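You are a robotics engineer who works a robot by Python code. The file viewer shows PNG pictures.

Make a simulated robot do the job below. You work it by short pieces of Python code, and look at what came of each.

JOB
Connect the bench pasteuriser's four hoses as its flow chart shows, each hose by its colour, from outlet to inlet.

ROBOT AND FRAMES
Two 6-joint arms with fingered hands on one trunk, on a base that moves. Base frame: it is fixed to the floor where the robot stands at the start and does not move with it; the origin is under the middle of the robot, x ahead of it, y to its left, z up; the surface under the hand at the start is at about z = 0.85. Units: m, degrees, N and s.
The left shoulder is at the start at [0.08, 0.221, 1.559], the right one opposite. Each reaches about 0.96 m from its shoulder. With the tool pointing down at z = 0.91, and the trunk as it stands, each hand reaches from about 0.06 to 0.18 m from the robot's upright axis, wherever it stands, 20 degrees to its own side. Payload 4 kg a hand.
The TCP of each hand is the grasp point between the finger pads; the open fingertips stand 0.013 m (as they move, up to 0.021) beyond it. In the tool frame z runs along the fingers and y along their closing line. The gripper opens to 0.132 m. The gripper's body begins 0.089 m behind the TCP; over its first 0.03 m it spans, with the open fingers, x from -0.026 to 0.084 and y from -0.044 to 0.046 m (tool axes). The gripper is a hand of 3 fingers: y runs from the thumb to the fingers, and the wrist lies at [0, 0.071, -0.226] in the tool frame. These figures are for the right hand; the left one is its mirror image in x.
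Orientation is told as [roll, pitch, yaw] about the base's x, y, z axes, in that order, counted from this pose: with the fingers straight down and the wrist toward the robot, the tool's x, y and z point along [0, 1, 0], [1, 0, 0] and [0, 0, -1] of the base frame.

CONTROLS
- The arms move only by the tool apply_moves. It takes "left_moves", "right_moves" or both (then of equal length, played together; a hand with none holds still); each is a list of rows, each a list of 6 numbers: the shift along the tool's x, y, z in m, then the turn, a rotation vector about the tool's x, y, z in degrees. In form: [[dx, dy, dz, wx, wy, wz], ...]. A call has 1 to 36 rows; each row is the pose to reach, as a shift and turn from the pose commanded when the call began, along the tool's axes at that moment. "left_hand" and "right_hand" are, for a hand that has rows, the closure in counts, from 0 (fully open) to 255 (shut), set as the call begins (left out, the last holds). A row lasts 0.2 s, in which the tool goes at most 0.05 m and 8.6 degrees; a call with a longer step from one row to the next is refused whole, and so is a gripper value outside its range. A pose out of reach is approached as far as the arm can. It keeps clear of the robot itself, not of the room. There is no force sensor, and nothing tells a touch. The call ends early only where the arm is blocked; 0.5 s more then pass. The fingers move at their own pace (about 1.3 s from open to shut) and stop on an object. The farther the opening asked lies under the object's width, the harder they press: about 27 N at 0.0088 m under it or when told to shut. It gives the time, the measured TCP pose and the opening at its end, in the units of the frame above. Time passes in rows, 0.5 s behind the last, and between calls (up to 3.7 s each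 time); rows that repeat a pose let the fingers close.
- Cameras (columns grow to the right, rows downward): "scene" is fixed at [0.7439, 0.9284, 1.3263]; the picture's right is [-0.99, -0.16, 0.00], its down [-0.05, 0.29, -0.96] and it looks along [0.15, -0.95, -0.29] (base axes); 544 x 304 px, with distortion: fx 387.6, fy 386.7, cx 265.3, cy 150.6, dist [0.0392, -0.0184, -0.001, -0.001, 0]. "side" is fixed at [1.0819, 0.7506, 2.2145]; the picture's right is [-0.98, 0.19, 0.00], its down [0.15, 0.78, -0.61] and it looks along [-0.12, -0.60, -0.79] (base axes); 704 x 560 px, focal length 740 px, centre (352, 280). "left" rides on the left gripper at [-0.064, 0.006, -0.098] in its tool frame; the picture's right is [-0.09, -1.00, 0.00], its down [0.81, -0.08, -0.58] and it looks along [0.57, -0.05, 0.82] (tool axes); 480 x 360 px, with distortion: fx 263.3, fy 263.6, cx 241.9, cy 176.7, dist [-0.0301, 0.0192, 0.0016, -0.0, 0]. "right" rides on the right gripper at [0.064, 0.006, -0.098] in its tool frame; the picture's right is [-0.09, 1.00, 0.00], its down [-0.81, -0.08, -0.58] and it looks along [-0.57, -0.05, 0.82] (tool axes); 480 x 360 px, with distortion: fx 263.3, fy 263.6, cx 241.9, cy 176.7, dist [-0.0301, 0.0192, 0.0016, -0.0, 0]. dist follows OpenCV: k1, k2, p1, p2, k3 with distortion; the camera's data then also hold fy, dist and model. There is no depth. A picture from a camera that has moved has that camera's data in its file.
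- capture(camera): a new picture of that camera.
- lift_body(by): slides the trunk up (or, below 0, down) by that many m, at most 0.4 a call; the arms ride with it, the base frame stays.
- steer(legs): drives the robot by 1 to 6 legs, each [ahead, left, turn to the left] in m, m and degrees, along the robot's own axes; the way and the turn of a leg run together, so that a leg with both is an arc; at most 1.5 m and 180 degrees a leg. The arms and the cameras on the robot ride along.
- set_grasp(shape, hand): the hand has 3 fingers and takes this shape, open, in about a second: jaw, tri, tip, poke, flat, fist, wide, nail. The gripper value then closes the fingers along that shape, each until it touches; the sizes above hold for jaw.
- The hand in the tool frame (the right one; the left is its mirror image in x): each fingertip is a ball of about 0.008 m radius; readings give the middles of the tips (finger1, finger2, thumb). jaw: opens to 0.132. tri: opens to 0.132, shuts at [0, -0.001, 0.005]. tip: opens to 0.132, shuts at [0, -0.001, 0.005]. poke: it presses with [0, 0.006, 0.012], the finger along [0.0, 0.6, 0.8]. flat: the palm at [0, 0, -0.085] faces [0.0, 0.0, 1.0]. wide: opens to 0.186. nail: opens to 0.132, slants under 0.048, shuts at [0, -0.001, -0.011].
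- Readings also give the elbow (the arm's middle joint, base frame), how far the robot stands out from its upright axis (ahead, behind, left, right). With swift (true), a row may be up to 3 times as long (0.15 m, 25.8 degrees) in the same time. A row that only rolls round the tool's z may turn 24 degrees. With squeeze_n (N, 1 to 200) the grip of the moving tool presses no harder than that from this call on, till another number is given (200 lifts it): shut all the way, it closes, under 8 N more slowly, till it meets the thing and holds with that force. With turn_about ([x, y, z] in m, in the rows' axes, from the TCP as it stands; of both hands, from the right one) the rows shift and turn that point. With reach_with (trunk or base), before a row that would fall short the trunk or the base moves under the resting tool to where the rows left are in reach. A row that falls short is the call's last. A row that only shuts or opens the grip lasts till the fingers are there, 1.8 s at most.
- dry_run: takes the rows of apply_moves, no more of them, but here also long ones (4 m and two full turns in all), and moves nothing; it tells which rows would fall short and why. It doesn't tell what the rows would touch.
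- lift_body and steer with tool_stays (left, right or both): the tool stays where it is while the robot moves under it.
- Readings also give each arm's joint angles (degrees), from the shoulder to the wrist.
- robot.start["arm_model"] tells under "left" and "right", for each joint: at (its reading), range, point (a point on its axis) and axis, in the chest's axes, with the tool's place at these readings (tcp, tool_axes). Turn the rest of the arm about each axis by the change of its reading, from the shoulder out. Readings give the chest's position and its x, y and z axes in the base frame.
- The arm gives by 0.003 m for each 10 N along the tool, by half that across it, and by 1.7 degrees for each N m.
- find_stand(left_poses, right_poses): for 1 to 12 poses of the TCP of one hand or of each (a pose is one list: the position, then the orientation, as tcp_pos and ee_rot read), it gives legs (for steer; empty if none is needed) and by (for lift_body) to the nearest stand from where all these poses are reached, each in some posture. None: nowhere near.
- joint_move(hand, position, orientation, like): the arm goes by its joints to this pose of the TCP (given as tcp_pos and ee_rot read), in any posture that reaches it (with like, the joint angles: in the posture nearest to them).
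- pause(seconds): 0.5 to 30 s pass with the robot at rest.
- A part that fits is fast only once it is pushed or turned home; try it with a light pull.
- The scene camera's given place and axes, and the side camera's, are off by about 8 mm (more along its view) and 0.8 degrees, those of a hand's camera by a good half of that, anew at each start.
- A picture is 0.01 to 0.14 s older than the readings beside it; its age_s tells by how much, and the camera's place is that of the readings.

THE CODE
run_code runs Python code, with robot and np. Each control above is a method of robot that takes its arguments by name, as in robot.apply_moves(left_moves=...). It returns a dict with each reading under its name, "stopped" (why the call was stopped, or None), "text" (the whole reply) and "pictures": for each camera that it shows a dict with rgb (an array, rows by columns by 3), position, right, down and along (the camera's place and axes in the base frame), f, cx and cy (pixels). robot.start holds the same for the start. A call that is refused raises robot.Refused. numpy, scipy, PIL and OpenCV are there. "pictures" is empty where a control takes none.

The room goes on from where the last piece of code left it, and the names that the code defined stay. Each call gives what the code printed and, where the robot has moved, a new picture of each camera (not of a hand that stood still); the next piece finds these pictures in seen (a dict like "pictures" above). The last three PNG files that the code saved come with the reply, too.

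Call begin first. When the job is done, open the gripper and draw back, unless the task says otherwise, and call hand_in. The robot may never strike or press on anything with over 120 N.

Request:
begin()

```text
The code runs in /workdir/runs/start0.
t: 0.0
left_tcp_pos: [0.6006, 0.2219, 0.9427]
left_ee_rot: [0.0, 0.0, 0.0]
left_opening: 0.132
left_shape: jaw
left_fingertips: [[-0.0116, 0.0747, 0.0041], [0.0118, 0.0735, 0.0052], [0.0005, -0.0749, 0.0049]]
left_joint angles: [0.0, 38.7, 0.0, 37.5, 0.0, -115.9, 0.0]
left_elbow: [0.3424, 0.2209, 1.2884]
right_tcp_pos: [0.6006, -0.2196, 0.9425]
right_ee_rot: [0.1, 0.1, -0.1]
right_opening: 0.1322
right_shape: jaw
right_fingertips: [[0.0119, 0.0737, 0.0047], [-0.0119, 0.0747, 0.0052], [0.0, -0.0748, 0.0043]]
right_joint angles: [0.0, 38.7, 0.0, 37.4, 0.0, -115.9, 0.0]
right_elbow: [0.3437, -0.2197, 1.2916]
trunk travel left (down, up): [-0.811, 0.029]
robot x, y, heading: [-0.0007, 0.0003, 0.2]
stands out: [0.726, 0.29, 0.292, 0.293]
chest position: [0.0052, 0.0005, 1.5587]
chest axes: [[1.0, 0.0, -0.0036], [0.0, 1.0, 0.0], [0.0036, 0.0, 1.0]]
at 0 s; pictures: scene, right, left, side
```

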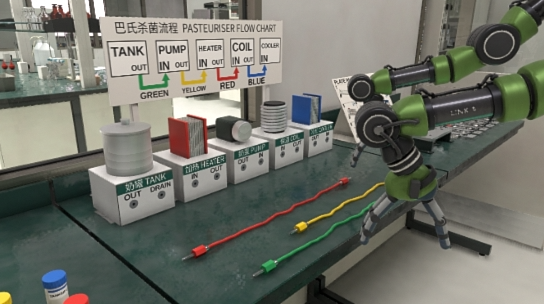

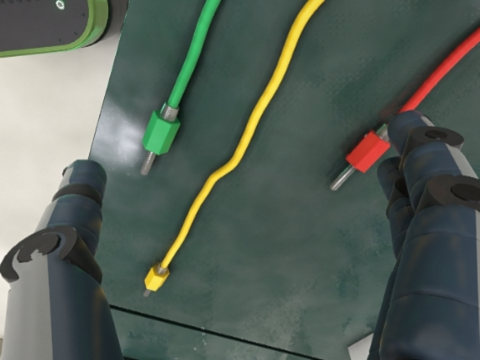

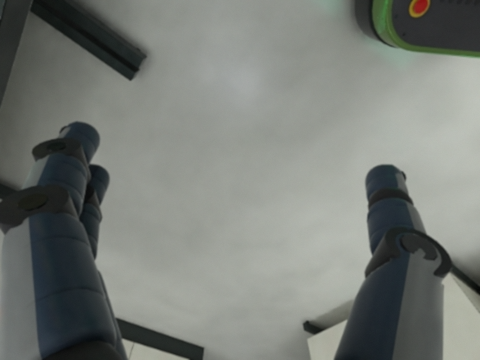

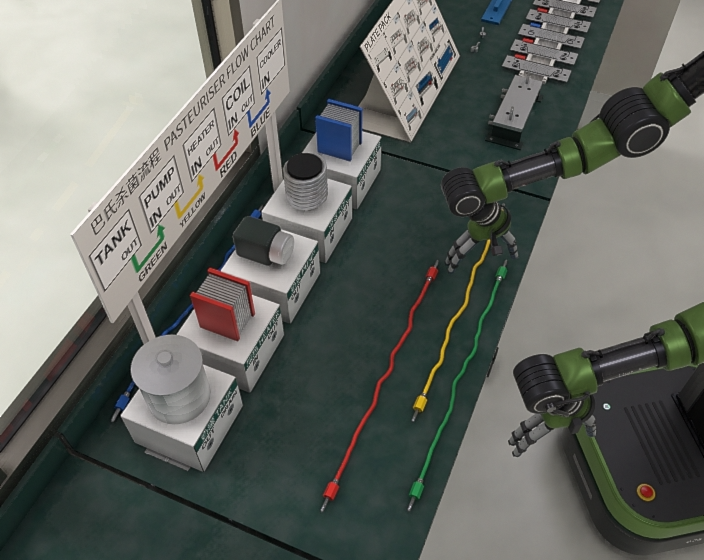

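```python
from PIL import Image
import cv2, json
print(robot.start.keys())
for k,v in robot.start['pictures'].items():
    print(k,{a:(b if a!='rgb' else b.shape) for a,b in v.items()})
print(robot.start['arm_model'])
def up(img,box,s,name):
    im=Image.fromarray(img).crop(box)
    im=im.resize((int(im.width*s),int(im.height*s)),Image.LANCZOS); im.save(name)
P=robot.start['pictures']
up(P['scene']['rgb'],(70,0,370,240),4.5,'a.png')
up(P['side']['rgb'],(60,0,420,500),2.6,'b.png')
```

```text
dict_keys(['stopped', 'text', 't', 'left_tcp_pos', 'left_ee_rot', 'left_opening', 'left_shape', 'left_fingertips', 'left_joint angles', 'left_elbow', 'right_tcp_pos', 'right_ee_rot', 'right_opening', 'right_shape', 'right_fingertips', 'right_joint angles', 'right_elbow', 'trunk travel left (down, up)', 'robot x, y, heading', 'stands out', 'chest position', 'chest axes', 'pictures', 'arm_model'])
scene {'position': array([0.7439, 0.9284, 1.3263]), 'right': array([-0.9875, -0.1579,  0.    ]), 'down': array([-0.0457,  0.2857, -0.9572]), 'along': array([ 0.1512, -0.9452, -0.2894]), 'f': 387.6, 'cx': 265.3, 'cy': 150.6, 'fy': 386.7, 'dist': array([ 0.0392, -0.0184, -0.001 , -0.001 ,  0.    ]), 'model': 'radial', 'age_s': 0.038, 'rgb': (304, 544, 3)}
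right {'position': array([ 0.6073, -0.1568,  1.0411]), 'right': array([ 0.9958, -0.0918, -0.0015]), 'down': array([-0.0743, -0.8151,  0.5746]), 'along': array([-0.054 , -0.572 , -0.8185]), 'f': 263.3, 'cx': 241.9, 'cy': 176.7, 'fy': 263.6, 'dist': array([-0.0301,  0.0192,  0.0016, -0.    ,  0.    ]), 'model': 'radial', 'age_s': 0.026, 'rgb': (360, 480, 3)}
left {'position': array([0.6056, 0.1564, 1.0413]), 'right': array([-9.956e-01, -9.420e-02,  1.000e-04]), 'down': array([-0.0769,  0.8137,  0.5761]), 'along': array([-0.0543,  0.5736, -0.8173]), 'f': 263.3, 'cx': 241.9, 'cy': 176.7, 'fy': 263.6, 'dist': array([-0.0301,  0.0192,  0.0016, -0.    ,  0.    ]), 'model': 'radial', 'age_s': 0.046, 'rgb': (360, 480, 3)}
side {'position': array([1.0819, 0.7506, 2.2145]), 'right': array([-0.9813,  0.1924,  0.    ]), 'down': array([ 0.1522,  0.7763, -0.6118]), 'along': array([-0.1177, -0.6003, -0.7911]), 'f': 740.2, 'cx': 352.0, 'cy': 280.0, 'age_s': 0.02, 'rgb': (560, 704, 3)}
{'left': {'at': [0.0, 38.66, 0.0, 37.48, 0.0, -115.94, 0.02], 'range': [[-107.0, 107.0], [-66.0, 124.0], [0.0, 0.0], [2.0, 147.0], [-164.0, 164.0], [-115.0, 115.0], [-172.0, 172.0]], 'point': [[0.074, 0.2208, 0.104], [0.0744, 0.2208, 0.0004], [0.145, 0.2208, -0.0872], [0.3393, 0.2208, -0.2677], [0.4367, 0.2208, -0.3305], [0.6626, 0.2208, -0.3854], [0.618, 0.2208, -0.4393]], 'axis': [[-0.0036, 0.0, 1.0], [-0.0001, -1.0, 0.0], [0.0, 0.0, 0.0], [-0.0001, -1.0, 0.0], [-0.9717, 0.0001, 0.2361], [-0.0001, -1.0, 0.0], [0.6374, -0.0001, 0.7706]], 'slides': [False, False, False, False, False, False, False], 'tcp': [0.5935, 0.2209, -0.6115], 'tool_axes': [[-0.0002, 1.0, 0.0002], [1.0, 0.0002, 0.007], [0.007, 0.0002, -1.0]]}, 'right': {'at': [0.0, 38.73, 0.0, 37.35, 0.0, -115.94, 0.01], 'range': [[-107.0, 107.0], [-66.0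, 124.0], [0.0, 0.0], [2.0, 147.0], [-164.0, 164.0], [-115.0, 115.0], [-172.0, 172.0]], 'point': [[0.074, -0.2208, 0.104], [0.0744, -0.2208, 0.0004], [0.1451, -0.2208, -0.0871], [0.3396, -0.2208, -0.2674], [0.4369, -0.2208, -0.3302], [0.6629, -0.2208, -0.3854], [0.6182, -0.2208, -0.4393]], 'axis': [[0.0036, 0.0, -1.0], [0.0, -1.0, 0.0], [0.0, 0.0, 0.0], [0.0, -1.0, 0.0], [0.9715, 0.0, -0.2371], [0.0001, -1.0, 0.0], [-0.6382, -0.0001, -0.7699]], 'slides': [False, False, False, False, False, False, False], 'tcp': [0.5935, -0.2208, -0.6114], 'tool_axes': [[0.0, 1.0, -0.0001], [1.0, 0.0, 0.006], [0.006, -0.0001, -1.0]]}}
at 0 s; pictures: a.png, b.png
```

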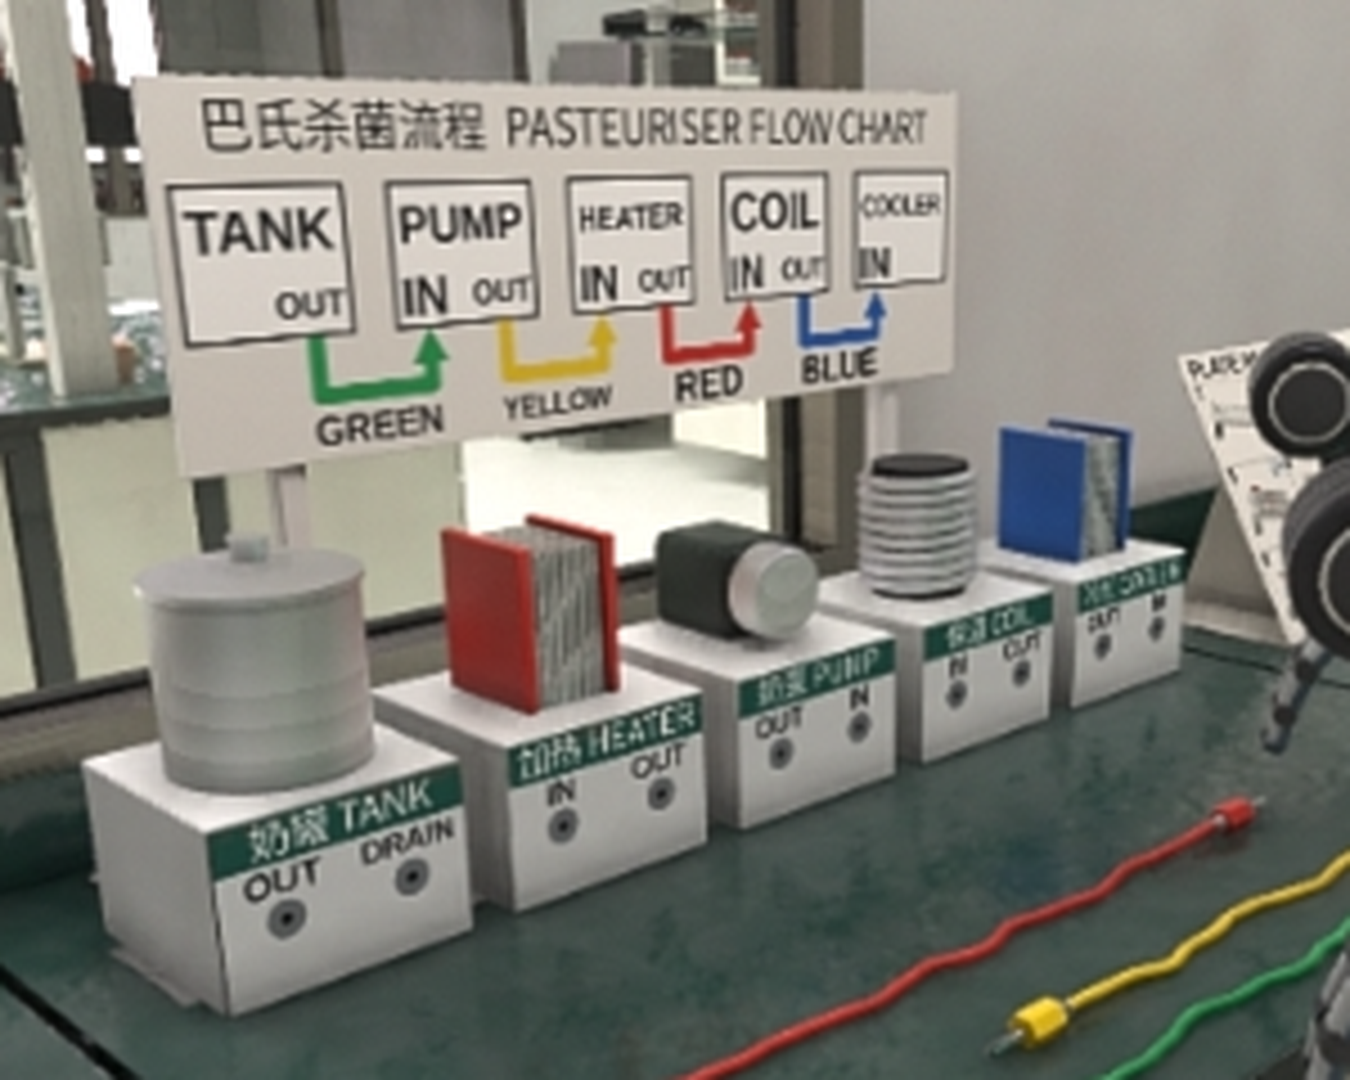

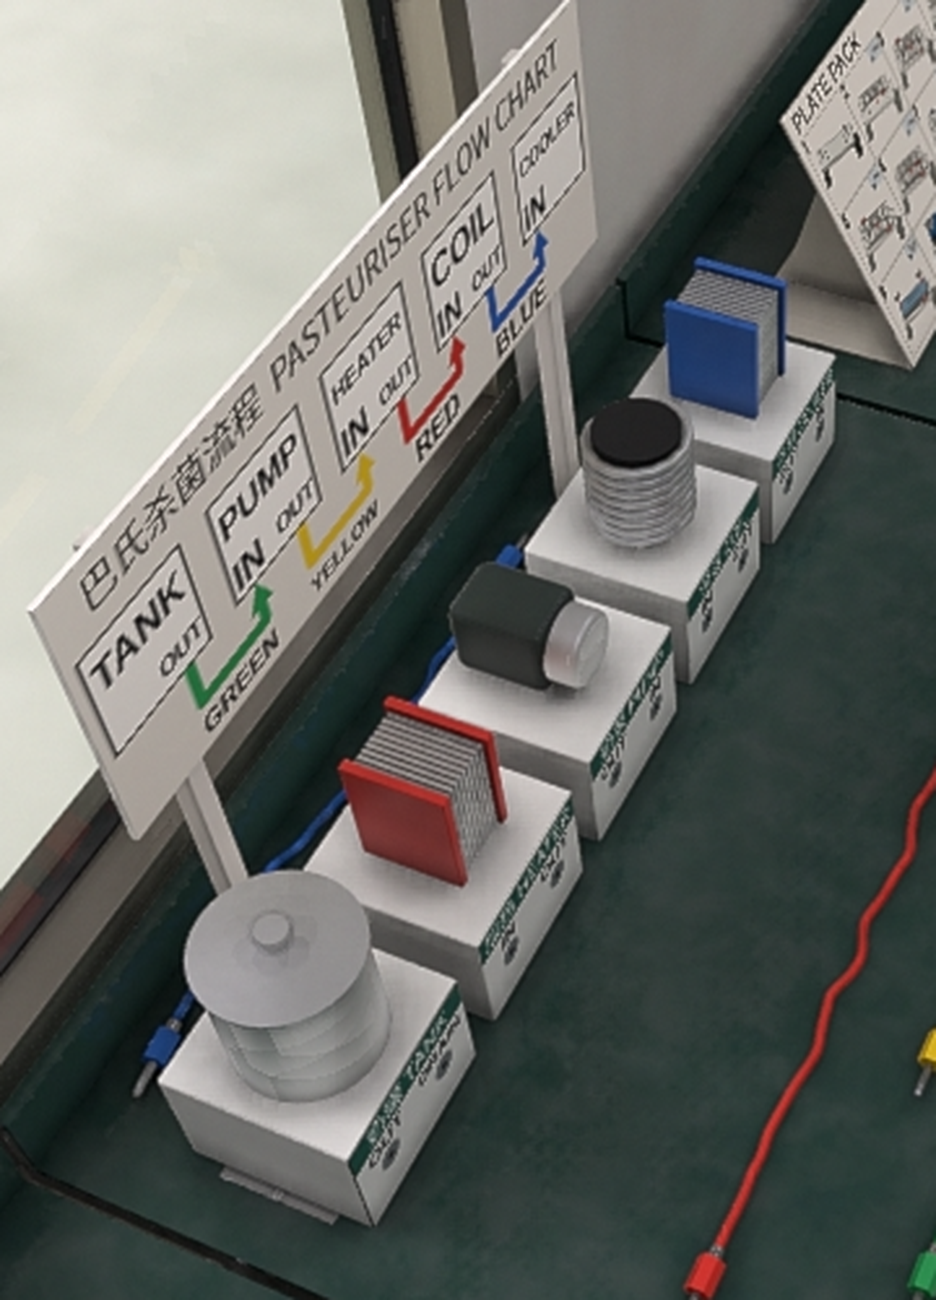

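```python
from scipy.spatial.transform import Rotation as Rot
np.set_printoptions(precision=4,suppress=True,linewidth=160)
def Kd(c):
    K=np.array([[c['f'],0,c['cx']],[0,c.get('fy',c['f']),c['cy']],[0,0,1.]])
    d=np.array(c.get('dist',np.zeros(5)),float)
    return K,d
def Rc(c):
    M=np.array([c['right'],c['down'],c['along']],float).T
    U,S,Vt=np.linalg.svd(M); return U@Vt
def ray(c,uv):
    K,d=Kd(c)
    p=cv2.undistortPoints(np.array([[uv]],float),K,d)[0,0]
    v=Rc(c)@np.array([p[0],p[1],1.]); return np.array(c['position'],float),v/np.linalg.norm(v)
def onz(c,uv,z):
    o,v=ray(c,uv); return o+v*(z-o[2])/v[2]
def onplane(c,uv,p0,n):
    o,v=ray(c,uv); return o+v*((np.array(p0)-o)@n)/(v@n)
def proj(c,p):
    K,d=Kd(c); p=np.atleast_2d(np.array(p,float))
    q=(p-c['position'])@Rc(c)
    uv,_=cv2.projectPoints(q,np.zeros(3),np.zeros(3),K,d)
    return uv[:,0].squeeze()
def tri(*obs):
    A=np.zeros((3,3));b=np.zeros(3);rs=[]
    for c,uv in obs:
        o,v=ray(c,uv);M=np.eye(3)-np.outer(v,v);A+=M;b+=M@o;rs.append((o,M))
    p=np.linalg.solve(A,b)
    return p,[float(np.round(np.linalg.norm(M@(p-o)),4)) for o,M in rs]
S,D=P['scene'],P['side']
a=lambda x,y:(70+x/4.5-.5,y/4.5-.5)
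b=lambda x,y:(60+x/2.6-.5,y/2.6-.5)
pts={'tank bl':(a(228,1016),b(372,1224)),'tank tl':(a(208,835),b(349,1163)),'tank tr':(a(460,760),b(456,983)),'tank back tl':(a(83,762),b(158,1079)),
'heater bl':(a(517,910),b(493,1020)),'heater tl':(a(505,748),b(477,948)),'pump bl':(a(744,828),b(596,838)),'coil bl':(a(922,763),b(690,682)),'cool bl':(a(1072,708),b(772,541)),'cool tr':(a(1185,549),b(835,354)),
'tank out':(a(286,918),b(391,1155)),'tank drain':(a(412,877),b(442,1062)),'heat in':(a(562,826),b(511,948)),'heat out':(a(660,793),b(556,873)),
'tank knob':(a(248,540),b(271,928)),'sign tl':(a(135,76),b(30,610)),'sign bl':(a(182,476),b(135,838)),'sign br':(a(953,372),b(597,240)),
'red L':((199.5,251),(331,491)),'red R':((344,181),(432,272)),'yel L':((301,227),(420,403)),'green L':((268,266),(416,491))}
for k,(u,v) in pts.items(): print(k,*tri((S,u),(D,v)))
for k,uv in {'blue L':b(160,1045),'blue L tip':b(137,1095),'blue R':b(510,555),'edge1':(420,558),'edge2':(550,200),'back1':b(15,1150),'back2':b(628,335),'green R':(502,272)}.items(): print(k,onz(D,uv,0.86))
R_=P['right']
for k,uv in {'green R':(160,133),'yel R':(157,278),'red R':(368,151)}.items(): print(k,onz(R_,uv,0.86))
print(tri((R_,(160,133)),(D,(502,272))),tri((R_,(368,151)),(D,(432,272)),(S,(344,181))))
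```

```text
tank bl [1.2471 0.1196 0.8628] [0.0067, 0.0067]
tank tl [1.2454 0.1219 0.972 ] [0.0071, 0.0071]
tank tr [ 1.1568 -0.0058  0.9748] [0.0083, 0.0083]
tank back tl [1.3749 0.0318 0.9749] [0.0073, 0.0073]
heater bl [ 1.1382 -0.0326  0.8659] [0.0086, 0.0086]
heater tl [ 1.1387 -0.0329  0.9742] [0.008, 0.008]
pump bl [ 1.0312 -0.1908  0.8655] [0.0104, 0.0104]
coil bl [ 0.9241 -0.3409  0.868 ] [0.0098, 0.0098]
cool bl [ 0.8168 -0.4957  0.8695] [0.0104, 0.0104]
cool tr [ 0.7291 -0.6181  0.9838] [0.0128, 0.0128]
tank out [1.2232 0.0909 0.9109] [0.007, 0.007]
tank drain [1.1793 0.0215 0.9092] [0.0072, 0.0072]
heat in [ 1.1164 -0.0666  0.9114] [0.007, 0.007]
heat out [ 1.0711 -0.1293  0.9129] [0.0084, 0.0084]
tank knob [1.2672 0.0097 1.1093] [0.0071, 0.0071]
sign tl [ 1.3517 -0.0702  1.3643] [0.0092, 0.0092]
sign bl [ 1.3511 -0.0681  1.13  ] [0.0083, 0.0083]
sign br [ 0.9435 -0.6419  1.1333] [0.0144, 0.0144]
red L [1.0112 0.21   0.866 ] [0.0066, 0.0066]
red R [ 0.6864 -0.2602  0.8694] [0.0087, 0.0087]
yel L [0.7993 0.0625 0.8651] [0.0067, 0.0067]
green L [0.8538 0.2417 0.8655] [0.006, 0.006]
blue L [ 1.4063 -0.0593  0.86  ]
blue L tip [ 1.424  -0.0184  0.86  ]
blue R [ 1.075  -0.5303  0.86  ]
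edge1 [0.882  0.3644 0.86  ]
edge2 [ 0.3408 -0.4316  0.86  ]
back1 [1.515  0.0107 0.86  ]
back2 [ 0.9164 -0.8214  0.86  ]
green R [ 0.5325 -0.2331  0.86  ]
green R [ 0.5374 -0.2376  0.86  ]
yel R [ 0.4842 -0.417   0.86  ]
red R [ 0.6969 -0.2676  0.86  ]
(array([ 0.5278, -0.2459,  0.8418]), [0.0025, 0.0025]) (array([ 0.688 , -0.2583,  0.8721]), [0.0028, 0.0079, 0.0096])
at 0 s; pictures: none, as the robot has not moved
```

```python
import time
TH=np.radians(-34.8)
B=np.array([[np.cos(TH),-np.sin(TH),0],[np.sin(TH),np.cos(TH),0],[0,0,1]])  # bench->base
tb=lambda p:B.T@np.array(p,float)
fb=lambda p:B@np.array(p,float)
for k,uv,z in [('base corner',(612,556),.2),('base front l',(585,520),.2),('base front',(558,445),.2),('base side',(700,566),.2)]: print(k,onz(D,uv,z))
for k,uv in [('foot end',(487,252)),('foot in',(412,222)),('leg',(335,303))]: print(k,tb(onz(S,uv,0.02)))
L_=P['left']
for k,uv in [('foot end',(138,66)),('foot',(45,0)),('o',(200,352)),('o2',(310,327))]: print(k,tb(onz(L_,uv,0.02)))
up(S['rgb'],(270,100,544,304),4.5,'a.png')
up(D['rgb'],(400,230,704,560),4,'b.png')
up(R_['rgb'],(100,80,420,320),4,'c.png')
```

```text
base corner [0.2801 0.2697 0.2   ]
base front l [0.3138 0.1641 0.2   ]
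base front [ 0.3067 -0.0612  0.2   ]
base side [0.0618 0.339  0.2   ]
foot end [ 0.5747 -1.3095  0.02  ]
foot in [ 1.0781 -1.375   0.02  ]
leg [ 0.9769 -0.252   0.02  ]
foot end [0.5582 0.8896 0.02  ]
foot [0.8856 0.8996 0.02  ]
o [-1.018   2.7491  0.02  ]
o2 [-1.4245  1.7956  0.02  ]
at 0 s; pictures: a.png, b.png, c.png
```

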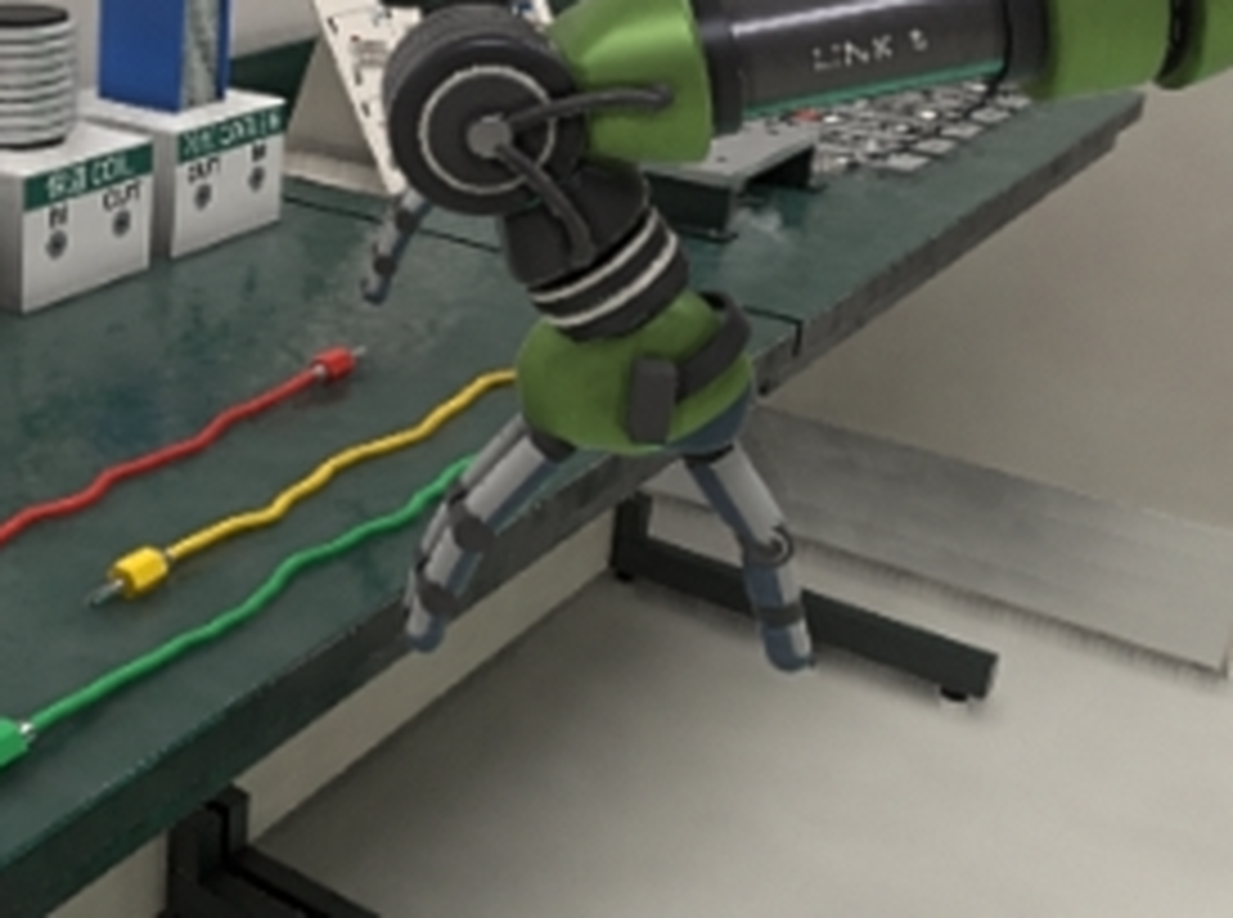

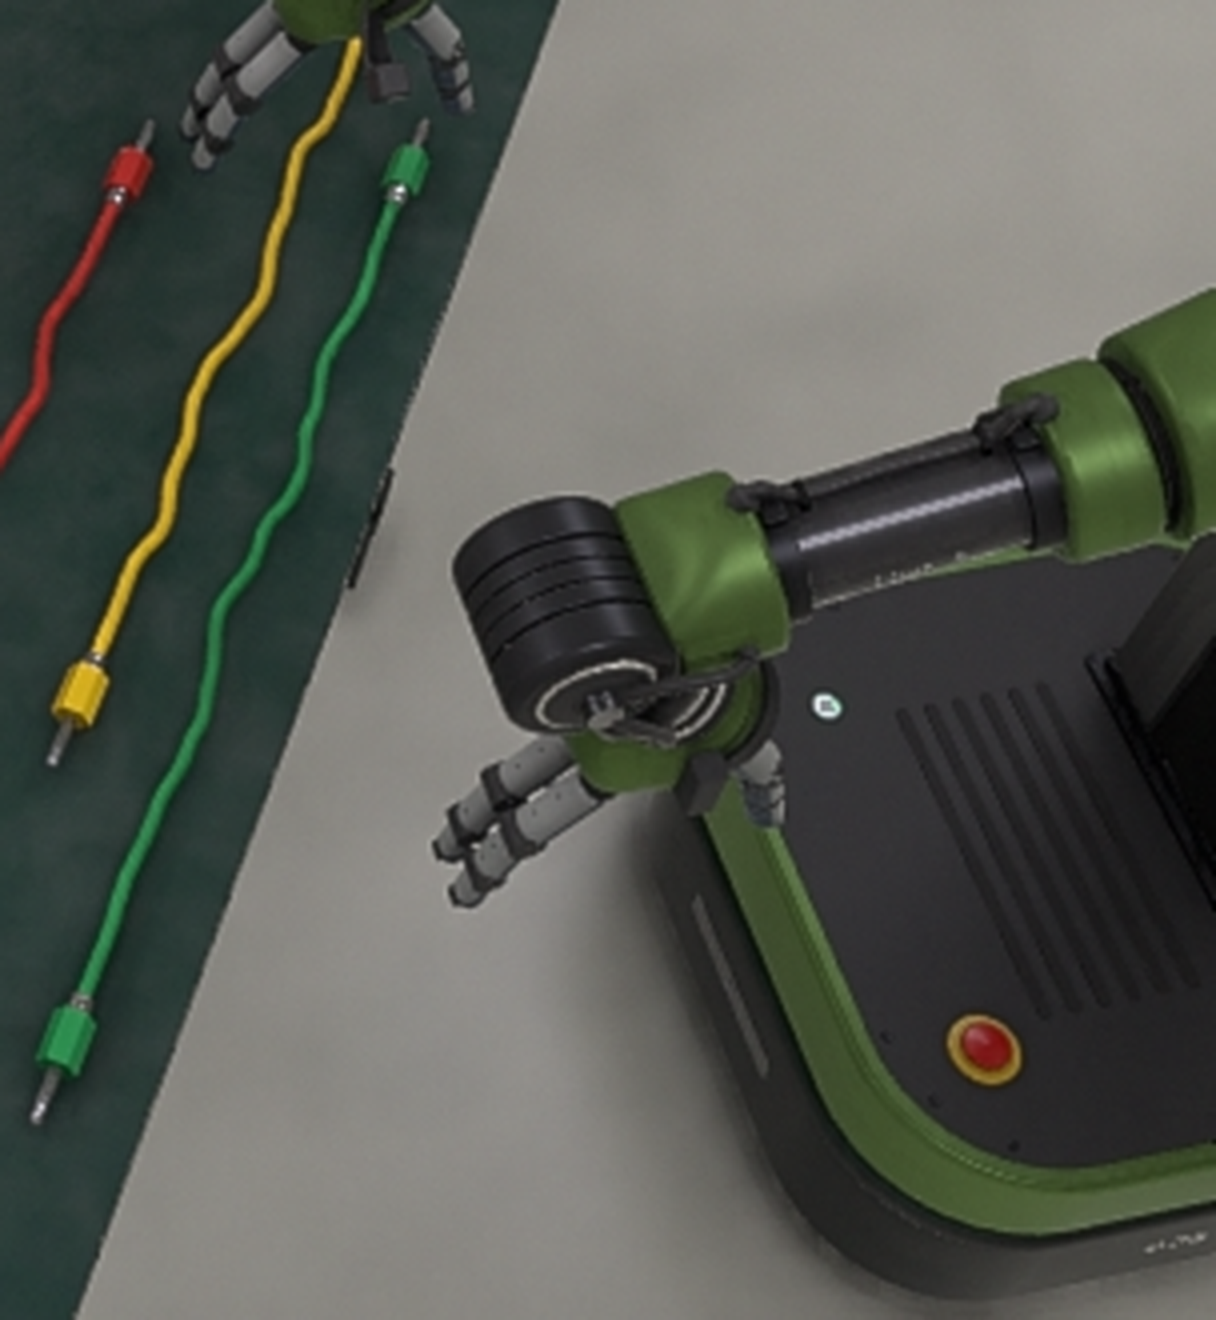

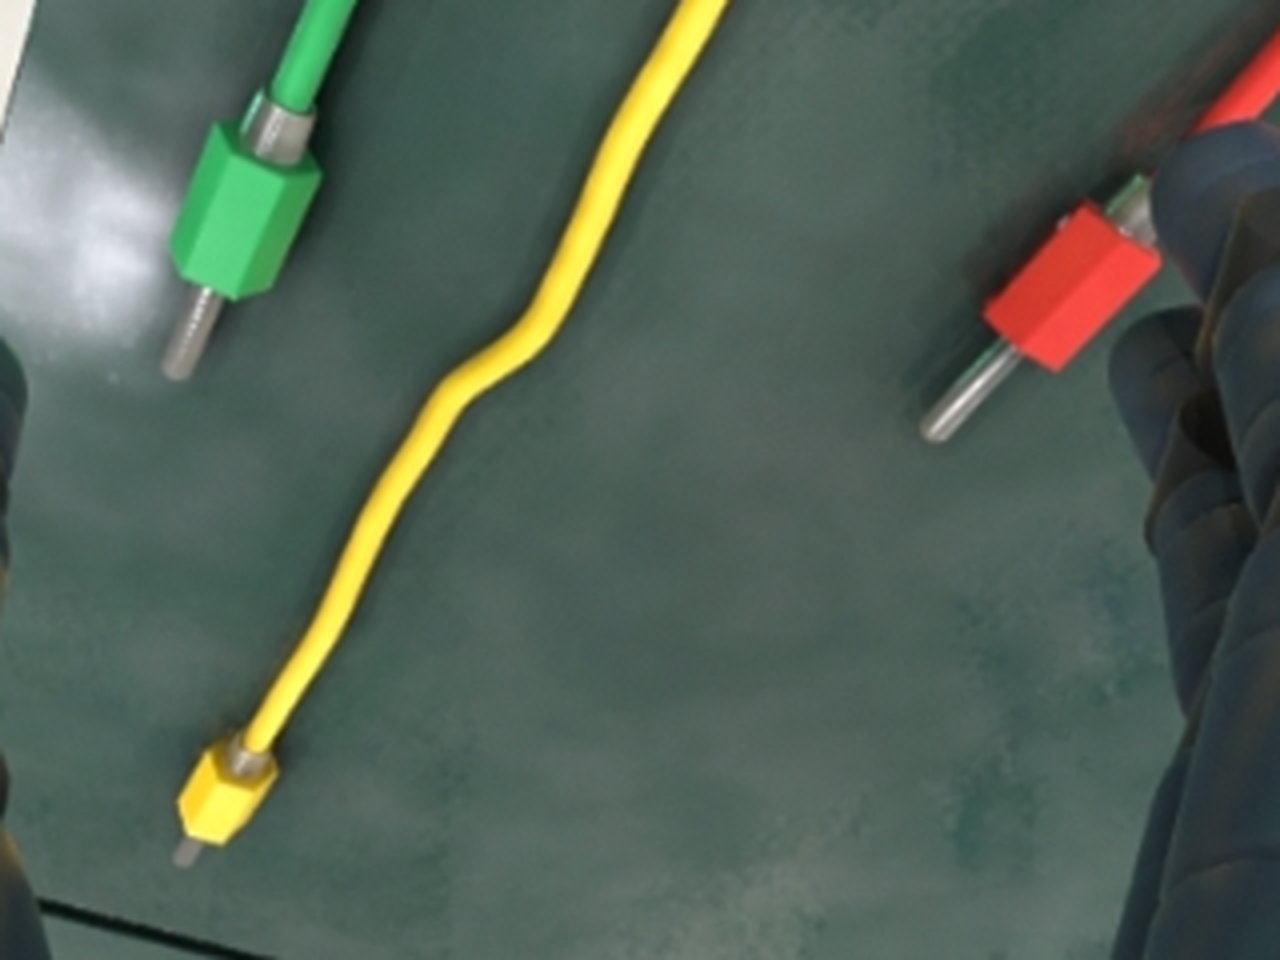

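```python
from scipy.optimize import least_squares
AM=robot.start['arm_model']
R0=np.array([[0,1,0],[1,0,0],[0,0,-1.]]).T
def e2R(e): return Rot.from_euler('xyz',e,degrees=True).as_matrix()@R0
def R2e(R): return Rot.from_matrix(R@R0.T).as_euler('xyz',degrees=True)
def fk(h,q,full=False):
    m=AM[h];R=np.eye(3);t=np.zeros(3);pts=[]
    for i in range(7):
        ax=np.array(m['axis'][i]);p=np.array(m['point'][i])
        pts.append(R@p+t)
        if i==2: continue
        Ri=Rot.from_rotvec(ax/np.linalg.norm(ax)*np.radians(q[i]-m['at'][i])).as_matrix()
        t=t+R@(p-Ri@p);R=R@Ri
    T=np.array(m['tool_axes']).T;U,_,Vt=np.linalg.svd(T);T=U@Vt
    if full: return R@np.array(m['tcp'])+t,R@T,np.array(pts)
    return R@np.array(m['tcp'])+t,R@T
idx=[0,1,3,4,5,6]
def ik(h,p,R,q0):
    rg=np.array(AM[h]['range'])[idx]
    def f(x):
        q=np.zeros(7);q[idx]=x;pp,RR=fk(h,q)
        return np.r_[(pp-p)*1000,Rot.from_matrix(RR@R.T).as_rotvec()*200]
    r=least_squares(f,np.clip(np.array(q0,float)[idx],rg[:,0]+.01,rg[:,1]-.01),bounds=(rg[:,0],rg[:,1]),max_nfev=60)
    q=np.zeros(7);q[idx]=r.x;return q,np.linalg.norm(r.fun)
def Rz(a): return Rot.from_euler('z',a,degrees=True).as_matrix()
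def Ry(a): return Rot.from_euler('y',a,degrees=True).as_matrix()
def Rx(a): return Rot.from_euler('x',a,degrees=True).as_matrix()
c=lambda x,y:(100+x/4-.5,80+y/4-.5)
for nm,pp in {'g':[(178,378),(213,280),(270,158),(293,100),(172,250),(272,290)],'r':[(928,440),(1020,345),(1122,232),(985,315),(1058,370)]}.items():
    Q=np.array([onz(R_,c(*p),0.86) for p in pp]);print(nm,np.linalg.norm(np.diff(Q,axis=0),axis=1))
ST=robot.start
```

```text
g [0.0262 0.0297 0.0123 0.0407 0.0201]
r [0.0284 0.029  0.029  0.0226]
at 0 s; pictures: none, as the robot has not moved
```

```python
CMD={}
def upd(r):
    global ST
    ST=r; return r
def pose(h): return np.array(ST[h+'_tcp_pos'],float),e2R(ST[h+'_ee_rot'])
def sync(h): CMD[h]=pose(h)
for h in('left','right'): sync(h)
def interp(p0,Ra,p1,Rb,n):
    rv=Rot.from_matrix(Ra.T@Rb).as_rotvec()
    return [(p0+(p1-p0)*k/n,Ra@Rot.from_rotvec(rv*k/n).as_matrix()) for k in range(1,n+1)]
def nsteps(p0,Ra,p1,Rb,v,w):
    return max(1,int(np.ceil(max(np.linalg.norm(p1-p0)/v,np.degrees(Rot.from_matrix(Ra.T@Rb).magnitude())/w)-1e-6)))
def torows(h,path):
    p0,Ra=CMD[h]
    return [[float(x) for x in np.r_[Ra.T@(p-p0),np.degrees(Rot.from_matrix(Ra.T@R).as_rotvec())]] for p,R in path]
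def mkpath(h,wps,v,w):
    p0,Ra=CMD[h];path=[]
    for p,R in wps:
        p=np.array(p,float);path+=interp(p0,Ra,p,R,nsteps(p0,Ra,p,R,v,w));p0,Ra=p,R
    return path
def play(paths,grip={},**kw):
    n=max(len(p) for p in paths.values())
    paths={h:p+[p[-1]]*(n-len(p)) for h,p in paths.items()}
    for i in range(0,n,36):
        args={h+'_moves':torows(h,p[i:i+36]) for h,p in paths.items()}
        if i==0: args.update({h+'_hand':int(g) for h,g in grip.items()})
        r=upd(robot.apply_moves(**args,**kw))
        if r['stopped']:
            print('STOPPED',r['stopped'])
            for h in paths: sync(h)
            return r
        for h,p in paths.items(): CMD[h]=p[min(i+36,n)-1]
    for h in paths:
        e=np.linalg.norm(pose(h)[0]-CMD[h][0]);ea=np.degrees(Rot.from_matrix(pose(h)[1].T@CMD[h][1]).magnitude())
        if e>0.004 or ea>2: print('OFF',h,tb(pose(h)[0]-CMD[h][0]),ea)
    return r
def go(h,wps,v=0.035,w=7,grip=None,hold=0,**kw):
    path=mkpath(h,wps,v,w);path+=[path[-1]]*hold
    return play({h:path},{h:grip} if grip is not None else {},**kw)
def dry(h,wps,v=0.05,w=8.5):
    path=mkpath(h,wps,v,w)
    if len(path)>36: path=mkpath(h,wps,v*len(path)/30,w*len(path)/30)
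    return robot.dry_run(**{h+'_moves':torows(h,path)})['text']
def show():
    for h in('left','right'):
        p,R=pose(h);print(h,'B',tb(p),'rot',R2e(B.T@R).round(1),'open',ST[h+'_opening'],'q',ST[h+'_joint angles'])
    x,y,hd=ST['robot x, y, heading'];print('robot B',tb([x,y,0])[:2],hd-np.degrees(TH),'chest z',ST['chest position'][2],'t',ST['t'])
wl=[(np.array([0.52,0.25,1.15]),e2R([0,-35,0]))];wr=[(np.array([0.52,-0.25,1.15]),e2R([0,-35,0]))]
print(dry('left',wl));print(dry('right',wr))
```

```text
left hand would fall short: row 1, 2, 3, 4, 5 (row 1: joint 5 at its end (1 is at the shoulder); short by 0.045 m and 7.0 degrees; no clear posture reaches the last pose from here; it does with the base -0.212 m ahead and 0.212 to the left; it does with the tool turned by [0.0, -15.0, 0.0] degrees about the base axes; with reach_with the robot looks for a place from which the rows are in reach)
left fingertips at the last pose, as now bent (base frame): [[0.581, 0.237, 1.19], [0.581, 0.261, 1.19], [0.458, 0.249, 1.105]]
right hand would fall short: row 1, 2, 3, 4, 5 (row 1: joint 5 at its end (1 is at the shoulder); short by 0.045 m and 7.0 degrees; no clear posture reaches the last pose from here; it does with the base -0.212 m ahead and 0.212 to the left; it does with the tool turned by [0.0, -15.0, 0.0] degrees about the base axes; with reach_with the robot looks for a place from which the rows are in reach)
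right fingertips at the last pose, as now bent (base frame): [[0.581, -0.239, 1.19], [0.581, -0.263, 1.19], [0.458, -0.251, 1.105]]
at 0 s; pictures: scene, side
```

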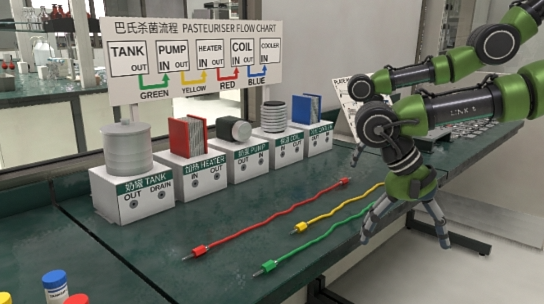

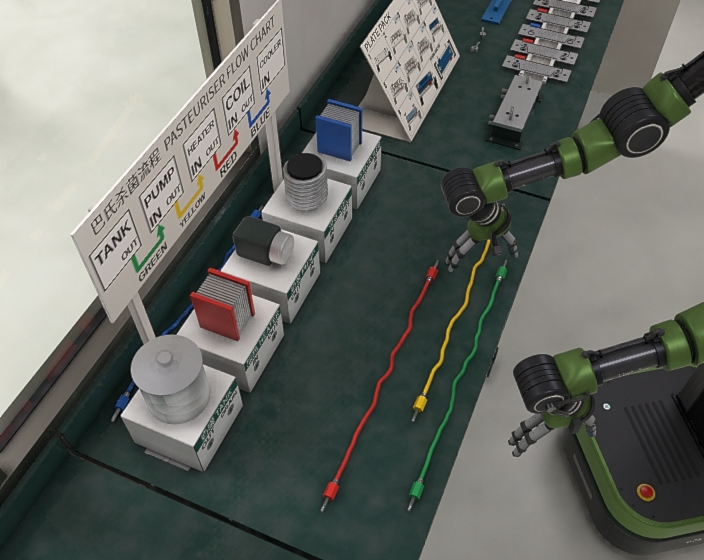

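```python
def toolR(h,sdeg,phi,rollax=0):
    # bench frame; sdeg: stem heading; phi: tilt of fingers toward the stem direction; rollax: turn about stem axis
    s=np.array([np.cos(np.radians(sdeg)),np.sin(np.radians(sdeg)),0]);Z=np.array([0,0,1.]);ph=np.radians(phi)
    z=-np.cos(ph)*Z+np.sin(ph)*s;f=np.cos(ph)*s+np.sin(ph)*Z
    x=-f if h=='right' else f
    R=np.array([x,np.cross(z,x),z]).T
    return Rot.from_rotvec(s*np.radians(rollax)).as_matrix()@R
def ikB(h,p,R,stand,q0=None):
    X,Y,hd,cz=stand;Rr=Rz(hd);o=np.array([X,Y,cz])+Rr@np.array([0.005,0,0])
    return ik(h,Rr.T@(np.array(p)-o),Rr.T@R,q0 if q0 is not None else [0,30,0,50,0,-80,0])
def armB(h,q,stand):
    X,Y,hd,cz=stand;Rr=Rz(hd);o=np.array([X,Y,cz])+Rr@np.array([0.005,0,0])
    p,R,pts=fk(h,q,True);return pts@Rr.T+o
for h in ['right']:
  for X in [0.1,0.2,0.3]:
    for cz in [1.56,1.45,1.35]:
      st=(X,0.22,0,cz)
      for nm,p,R in [('ins',[0.93,0,0.905],toolR(h,0,30)),('insL',[0.93,0.2,0.905],toolR(h,0,30)),('gr',[0.72,0,0.862],toolR(h,-90,20)),('gr2',[0.57,0,0.862],toolR(h,-90,20))]:
        q,e=ikB(h,p,R,st);print(X,cz,nm,q.round(0),round(e,1))
```

```text
0.1 1.56 ins [ -5.  47.   0.  12. -61. -45. -35.] 60.0
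0.1 1.56 insL [-21.  48.   0.  12. -56. -51. -28.] 91.8
0.1 1.56 gr [ -7.  45.   0.  12. -10. -91.  15.] 43.2
0.1 1.56 gr2 [ -10.   18.    0.   53.  -10. -115.   16.] 0.0
0.1 1.45 ins [ -6.  55.   0.  12. -54. -56. -45.] 8.1
0.1 1.45 insL [-22.  56.   0.  12. -52. -62. -35.] 42.9
0.1 1.45 gr [  -7.   53.    0.   12.  -11. -107.   15.] 0.7
0.1 1.45 gr2 [ -10.    3.    0.   87.  -14. -115.   12.] 77.7
0.1 1.35 ins [ -6.  46.   0.  47. -45. -74. -67.] 0.0
0.1 1.35 insL [-23.  64.   0.  12. -50. -73. -42.] 11.6
0.1 1.35 gr [  -7.   65.    0.    2.  -11. -115.   16.] 27.8
0.1 1.35 gr2 [  -9.   -6.    0.  111.  -17. -115.    6.] 125.8
0.2 1.56 ins [ -8.  35.   0.  31. -55. -57. -43.] 0.0
0.2 1.56 insL [-26.  46.   0.  12. -55. -61. -25.] 29.5
0.2 1.56 gr [  -9.   31.    0.   32.  -10. -107.   17.] 0.0
0.2 1.56 gr2 [ -12.   -1.    0.   77.   -8. -115.   19.] 20.8
0.2 1.45 ins [ -8.  26.   0.  65. -46. -74. -65.] 0.0
0.2 1.45 insL [-27.  40.   0.  42. -49. -82. -44.] 0.0
0.2 1.45 gr [  -9.   53.    0.    2.   -9. -110.   20.] 51.1
0.2 1.45 gr2 [ -12.  -15.    0.  107.  -11. -115.   14.] 79.6
0.2 1.35 ins [ -8.  27.   0.  80. -44. -85. -76.] 0.0
0.2 1.35 insL [-27.  37.   0.  63. -48. -94. -58.] 0.0
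0.2 1.35 gr [  -9.    3.    0.  100.  -19. -115.    5.] 123.0
0.2 1.35 gr2 [ -11.  -24.    0.  127.  -14. -115.    9.] 121.6
0.3 1.56 ins [ -9.  12.   0.  67. -49. -67. -54.] 0.0
0.3 1.56 insL [-32.  26.   0.  46. -50. -79. -34.] 0.0
0.3 1.56 gr [ -11.    8.    0.   66.   -9. -115.   17.] 14.2
0.3 1.56 gr2 [ -17.  -17.    0.   92.   -5. -115.   24.] 19.5
0.3 1.45 ins [ -9.   9.   0.  89. -45. -80. -69.] 0.0
0.3 1.45 insL [-32.  21.   0.  73. -48. -93. -50.] 0.0
0.3 1.45 gr [ -11.   -7.    0.   99.  -13. -115.   13.] 80.5
0.3 1.45 gr2 [ -16.  -30.    0.  119.   -6. -115.   21.] 69.6
0.3 1.35 ins [ -9.  12.   0. 102. -44. -92. -80.] 0.0
0.3 1.35 insL [ -32.   23.    0.   87.  -50. -104.  -63.] 0.0
0.3 1.35 gr [ -10.  -15.    0.  120.  -16. -115.    7.] 125.1
0.3 1.35 gr2 [ -14.  -39.    0.  138.   -8. -115.   15.] 106.8
at 0 s; pictures: none, as the robot has not moved
```

```python
def chest():
    C=np.array(ST['chest axes'],float).T;U,_,Vt=np.linalg.svd(C);return np.array(ST['chest position'],float),U@Vt
def curq(h): return np.array(ST[h+'_joint angles'],float)
def fkW(h,q):
    o,C=chest();p,R=fk(h,q);return o+C@p,C@R
def ikW(h,p,R,q0=None):
    o,C=chest();return ik(h,C.T@(np.array(p)-o),C.T@R,curq(h) if q0 is None else q0)
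def jpath(h,q1,pend=None,Rend=None,v=0.04,w=7.5,q0=None):
    q0=curq(h) if q0 is None else q0
    pa,Ra=fkW(h,q0);dp=CMD[h][0]-pa;dR=Rot.from_matrix(CMD[h][1]@Ra.T).as_rotvec()
    for n in range(2,200):
        path=[]
        for k in range(0,n+1):
            p,R=fkW(h,q0+(q1-q0)*k/n);path.append((p+dp*(1-k/n),Rot.from_rotvec(dR*(1-k/n)).as_matrix()@R))
        if all(nsteps(*path[i],*path[i+1],v,w)==1 for i in range(n)): break
    path=path[1:]
    if pend is not None: path[-1]=(np.array(pend,float),Rend)
    return path
paths={}
for h,sy in(('left',1),('right',-1)):
    p=np.array([0.58,0.24*sy,1.13]);R=toolR(h,0,35)
    q,e=ikW(h,p,R,[0,20,0,80,45*sy*-1*-1,-80,60*sy]);print(h,q,e)
    paths[h]=jpath(h,q,p,R);print(np.array([a for a,b in paths[h]]))
    print(robot.dry_run(**{h+'_moves':torows(h,paths[h])})['text'])
```

```text
left [ -7.978    2.6776   0.     115.6434 -44.2303 -89.6071 -80.4849] 1.3034802529350582e-11
[[0.6122 0.2206 0.9433]
 [0.6221 0.2192 0.9462]
 [0.6302 0.2178 0.9513]
 [0.6365 0.2164 0.9584]
 [0.6409 0.2153 0.9672]
 [0.6432 0.2144 0.9778]
 [0.6436 0.214  0.9898]
 [0.642  0.2142 1.0033]
 [0.6385 0.2151 1.018 ]
 [0.6331 0.2167 1.0339]
 [0.6259 0.2193 1.051 ]
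 [0.6169 0.2228 1.0691]
 [0.6062 0.2274 1.0884]
 [0.5939 0.2332 1.1086]
 [0.58   0.24   1.13  ]]
every row is in reach
left fingertips at the last pose, as now bent (base frame): [[0.571, 0.165, 1.12], [0.59, 0.165, 1.134], [0.58, 0.314, 1.128]]
right [ -7.8365   2.6635   0.     115.6469 -44.1615 -89.5112 -80.5635] 4.0039981446545887e-13
[[ 0.6122 -0.2185  0.9431]
 [ 0.6221 -0.2172  0.946 ]
 [ 0.6303 -0.2159  0.951 ]
 [ 0.6366 -0.2148  0.9581]
 [ 0.641  -0.2138  0.967 ]
 [ 0.6433 -0.2131  0.9775]
 [ 0.6437 -0.2128  0.9896]
 [ 0.6421 -0.2132  1.003 ]
 [ 0.6386 -0.2142  1.0178]
 [ 0.6332 -0.216   1.0337]
 [ 0.626  -0.2187  1.0508]
 [ 0.617  -0.2224  1.069 ]
 [ 0.6063 -0.2272  1.0883]
 [ 0.594  -0.233   1.1086]
 [ 0.58   -0.24    1.13  ]]
every row is in reach
right fingertips at the last pose, as now bent (base frame): [[0.57, -0.167, 1.12], [0.59, -0.167, 1.134], [0.58, -0.316, 1.128]]
at 0 s; pictures: scene, side
```

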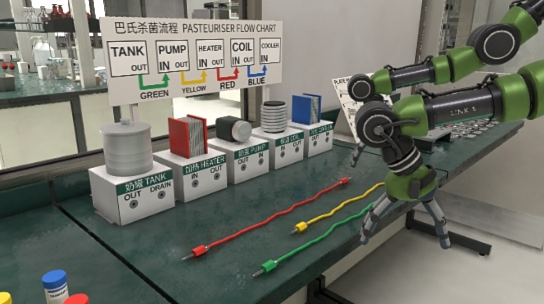

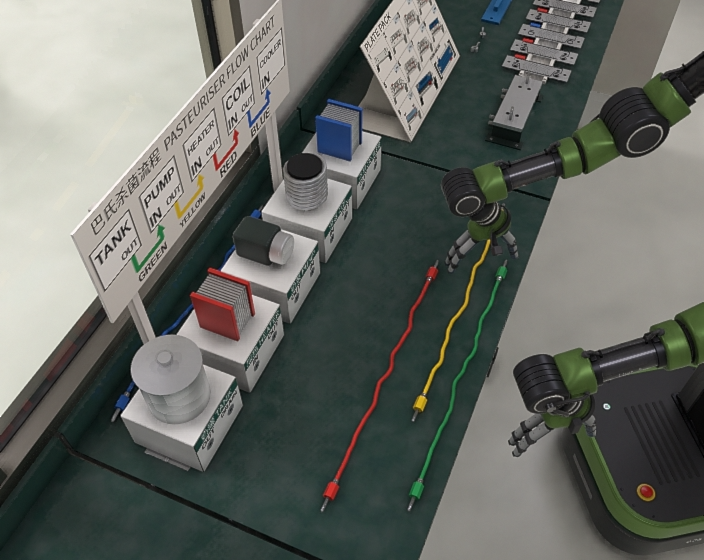

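```python
play(paths);show()
def drive(X,Y,hd=0,**kw):
    x,y,h0=ST['robot x, y, heading'];d=Rz(h0).T@(fb([X,Y,0])-np.array([x,y,0]));dh=np.degrees(TH)+hd-h0
    legs=[]
    if np.linalg.norm(d)>0.004: legs.append([float(d[0]),float(d[1]),0])
    if abs(dh)>0.4: legs.append([0,0,float(dh)])
    if legs:
        r=upd(robot.steer(legs=legs,**kw))
        if r['stopped']: print('STOPPED',r['stopped'])
    for h in('left','right'): sync(h)
def lift(cz,**kw):
    r=upd(robot.lift_body(by=float(cz-ST['chest position'][2]),**kw))
    if r['stopped']: print('STOPPED',r['stopped'])
    for h in('left','right'): sync(h)
drive(0,0,0);show()
drive(0.12,0.33,0);show()
print(ST['text'])
```

```text
OFF left [-0.0024 -0.0055  0.0011] 0.331583461426147
OFF right [-0.0026 -0.0024  0.0021] 0.24487766449527018
left B [0.3369 0.5226 1.1311] rot [ 34.9  -0.1 -54.9] open 0.132 q [-8.6, 2.0, 0.0, 117.0, -44.6, -90.6, -80.5]
right B [0.6106 0.1315 1.1321] rot [-35.1   0.2 124.7] open 0.1322 q [-8.1, 2.0, 0.0, 117.0, -44.4, -90.0, -81.0]
robot B [-0.0007 -0.0002] 35.0 chest z 1.5588 t 4.3
left B [0.576  0.2327 1.133 ] rot [ 34.8   0.1 -90.1] open 0.132 q [-8.6, 2.0, 0.0, 117.0, -44.7, -90.7, -80.5]
right B [ 0.5749 -0.244   1.1326] rot [-35.    0.1  89.8] open 0.1322 q [-8.0, 1.9, 0.0, 117.2, -44.3, -90.0, -81.1]
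robot B [0.0007 0.0018] -0.4000000000000057 chest z 1.5574 t 6.2
left B [0.6944 0.5665 1.1313] rot [ 34.9  -0.1 -89.8] open 0.132 q [-8.5, 2.0, 0.0, 117.1, -44.6, -90.6, -80.5]
right B [0.6961 0.0876 1.133 ] rot [-35.    0.3  90.2] open 0.1322 q [-8.0, 2.0, 0.0, 117.1, -44.4, -90.0, -81.0]
robot B [0.1175 0.3286] -0.20000000000000284 chest z 1.5587 t 9.1
t: 9.1
left_tcp_pos: [0.8935, 0.0689, 1.1313]
left_ee_rot: [34.9, -0.1, -124.6]
left_opening: 0.132
left_shape: jaw
left_fingertips: [[-0.0116, 0.0747, 0.0041], [0.0118, 0.0735, 0.0052], [0.0005, -0.0749, 0.0049]]
left_joint angles: [-8.5, 2.0, 0.0, 117.1, -44.6, -90.6, -80.5]
left_elbow: [0.5139, 0.3004, 1.1838]
right_tcp_pos: [0.6216, -0.3253, 1.133]
right_ee_rot: [-35.0, 0.3, 55.4]
right_opening: 0.1322
right_shape: jaw
right_fingertips: [[0.0119, 0.0737, 0.0047], [-0.0119, 0.0747, 0.0052], [0.0, -0.0748, 0.0043]]
right_joint angles: [-8.0, 2.0, 0.0, 117.1, -44.4, -90.0, -81.0]
right_elbow: [0.2705, -0.049, 1.1852]
trunk travel left (down, up): [-0.811, 0.029]
robot x, y, heading: [0.284, 0.2028, -35.0]
stands out: [0.601, 0.29, 0.325, 0.326]
chest position: [0.2883, 0.2003, 1.5587]
chest axes: [[0.8216, -0.57, -0.0025], [0.57, 0.8216, -0.0011], [0.0027, -0.0005, 1.0]]
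at 9 s; pictures: scene, right, left, side
```

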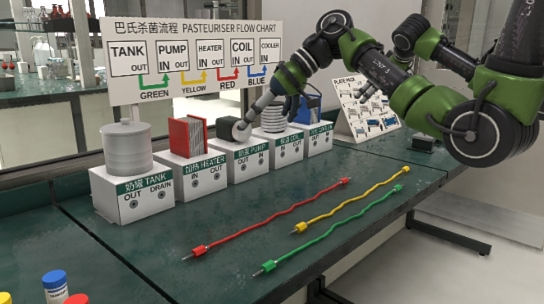

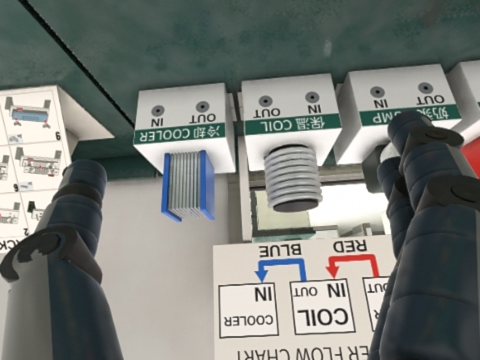

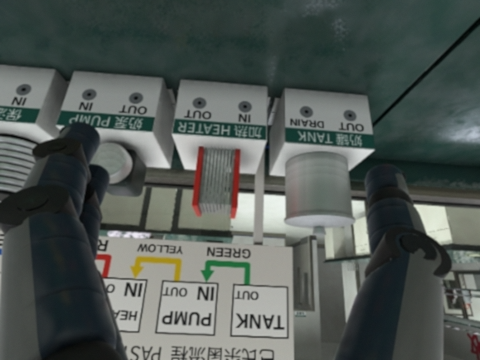

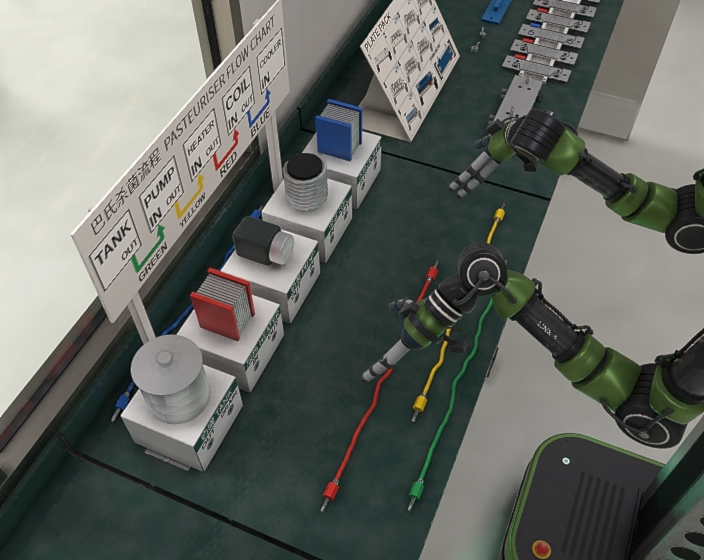

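```python
V0=dict(seen)
ims=[]
for sh in ['jaw','tri','tip','nail']:
    upd(robot.set_grasp(shape=sh,hand='right'))
    for g in [150,215,255]:
        r=play({'right':[CMD['right']]*2},{'right':g})
        print(sh,g,r['right_opening'],r['right_fingertips'])
        if g==215: ims.append(r['pictures']['right']['rgb'])
Image.fromarray(np.vstack([np.hstack(ims[:2]),np.hstack(ims[2:])])).save('a.png')
show()
```

```text
jaw 150 0.0537 [[0.0118, 0.0353, 0.0049], [-0.0116, 0.0349, 0.0055], [0.0003, -0.0366, 0.0034]]
jaw 215 0.0197 [[0.0126, 0.0184, 0.0047], [-0.0123, 0.0185, 0.0051], [0.0007, -0.0184, 0.0035]]
Traceback (most recent call last):
  File "code9", line 9, in <module>
    if g==215: ims.append(r['pictures']['right']['rgb'])
                          ~~~~~~~~~~~~~^^^^^^^^^
KeyError: 'right'
at 14 s; pictures: scene, right, side
```

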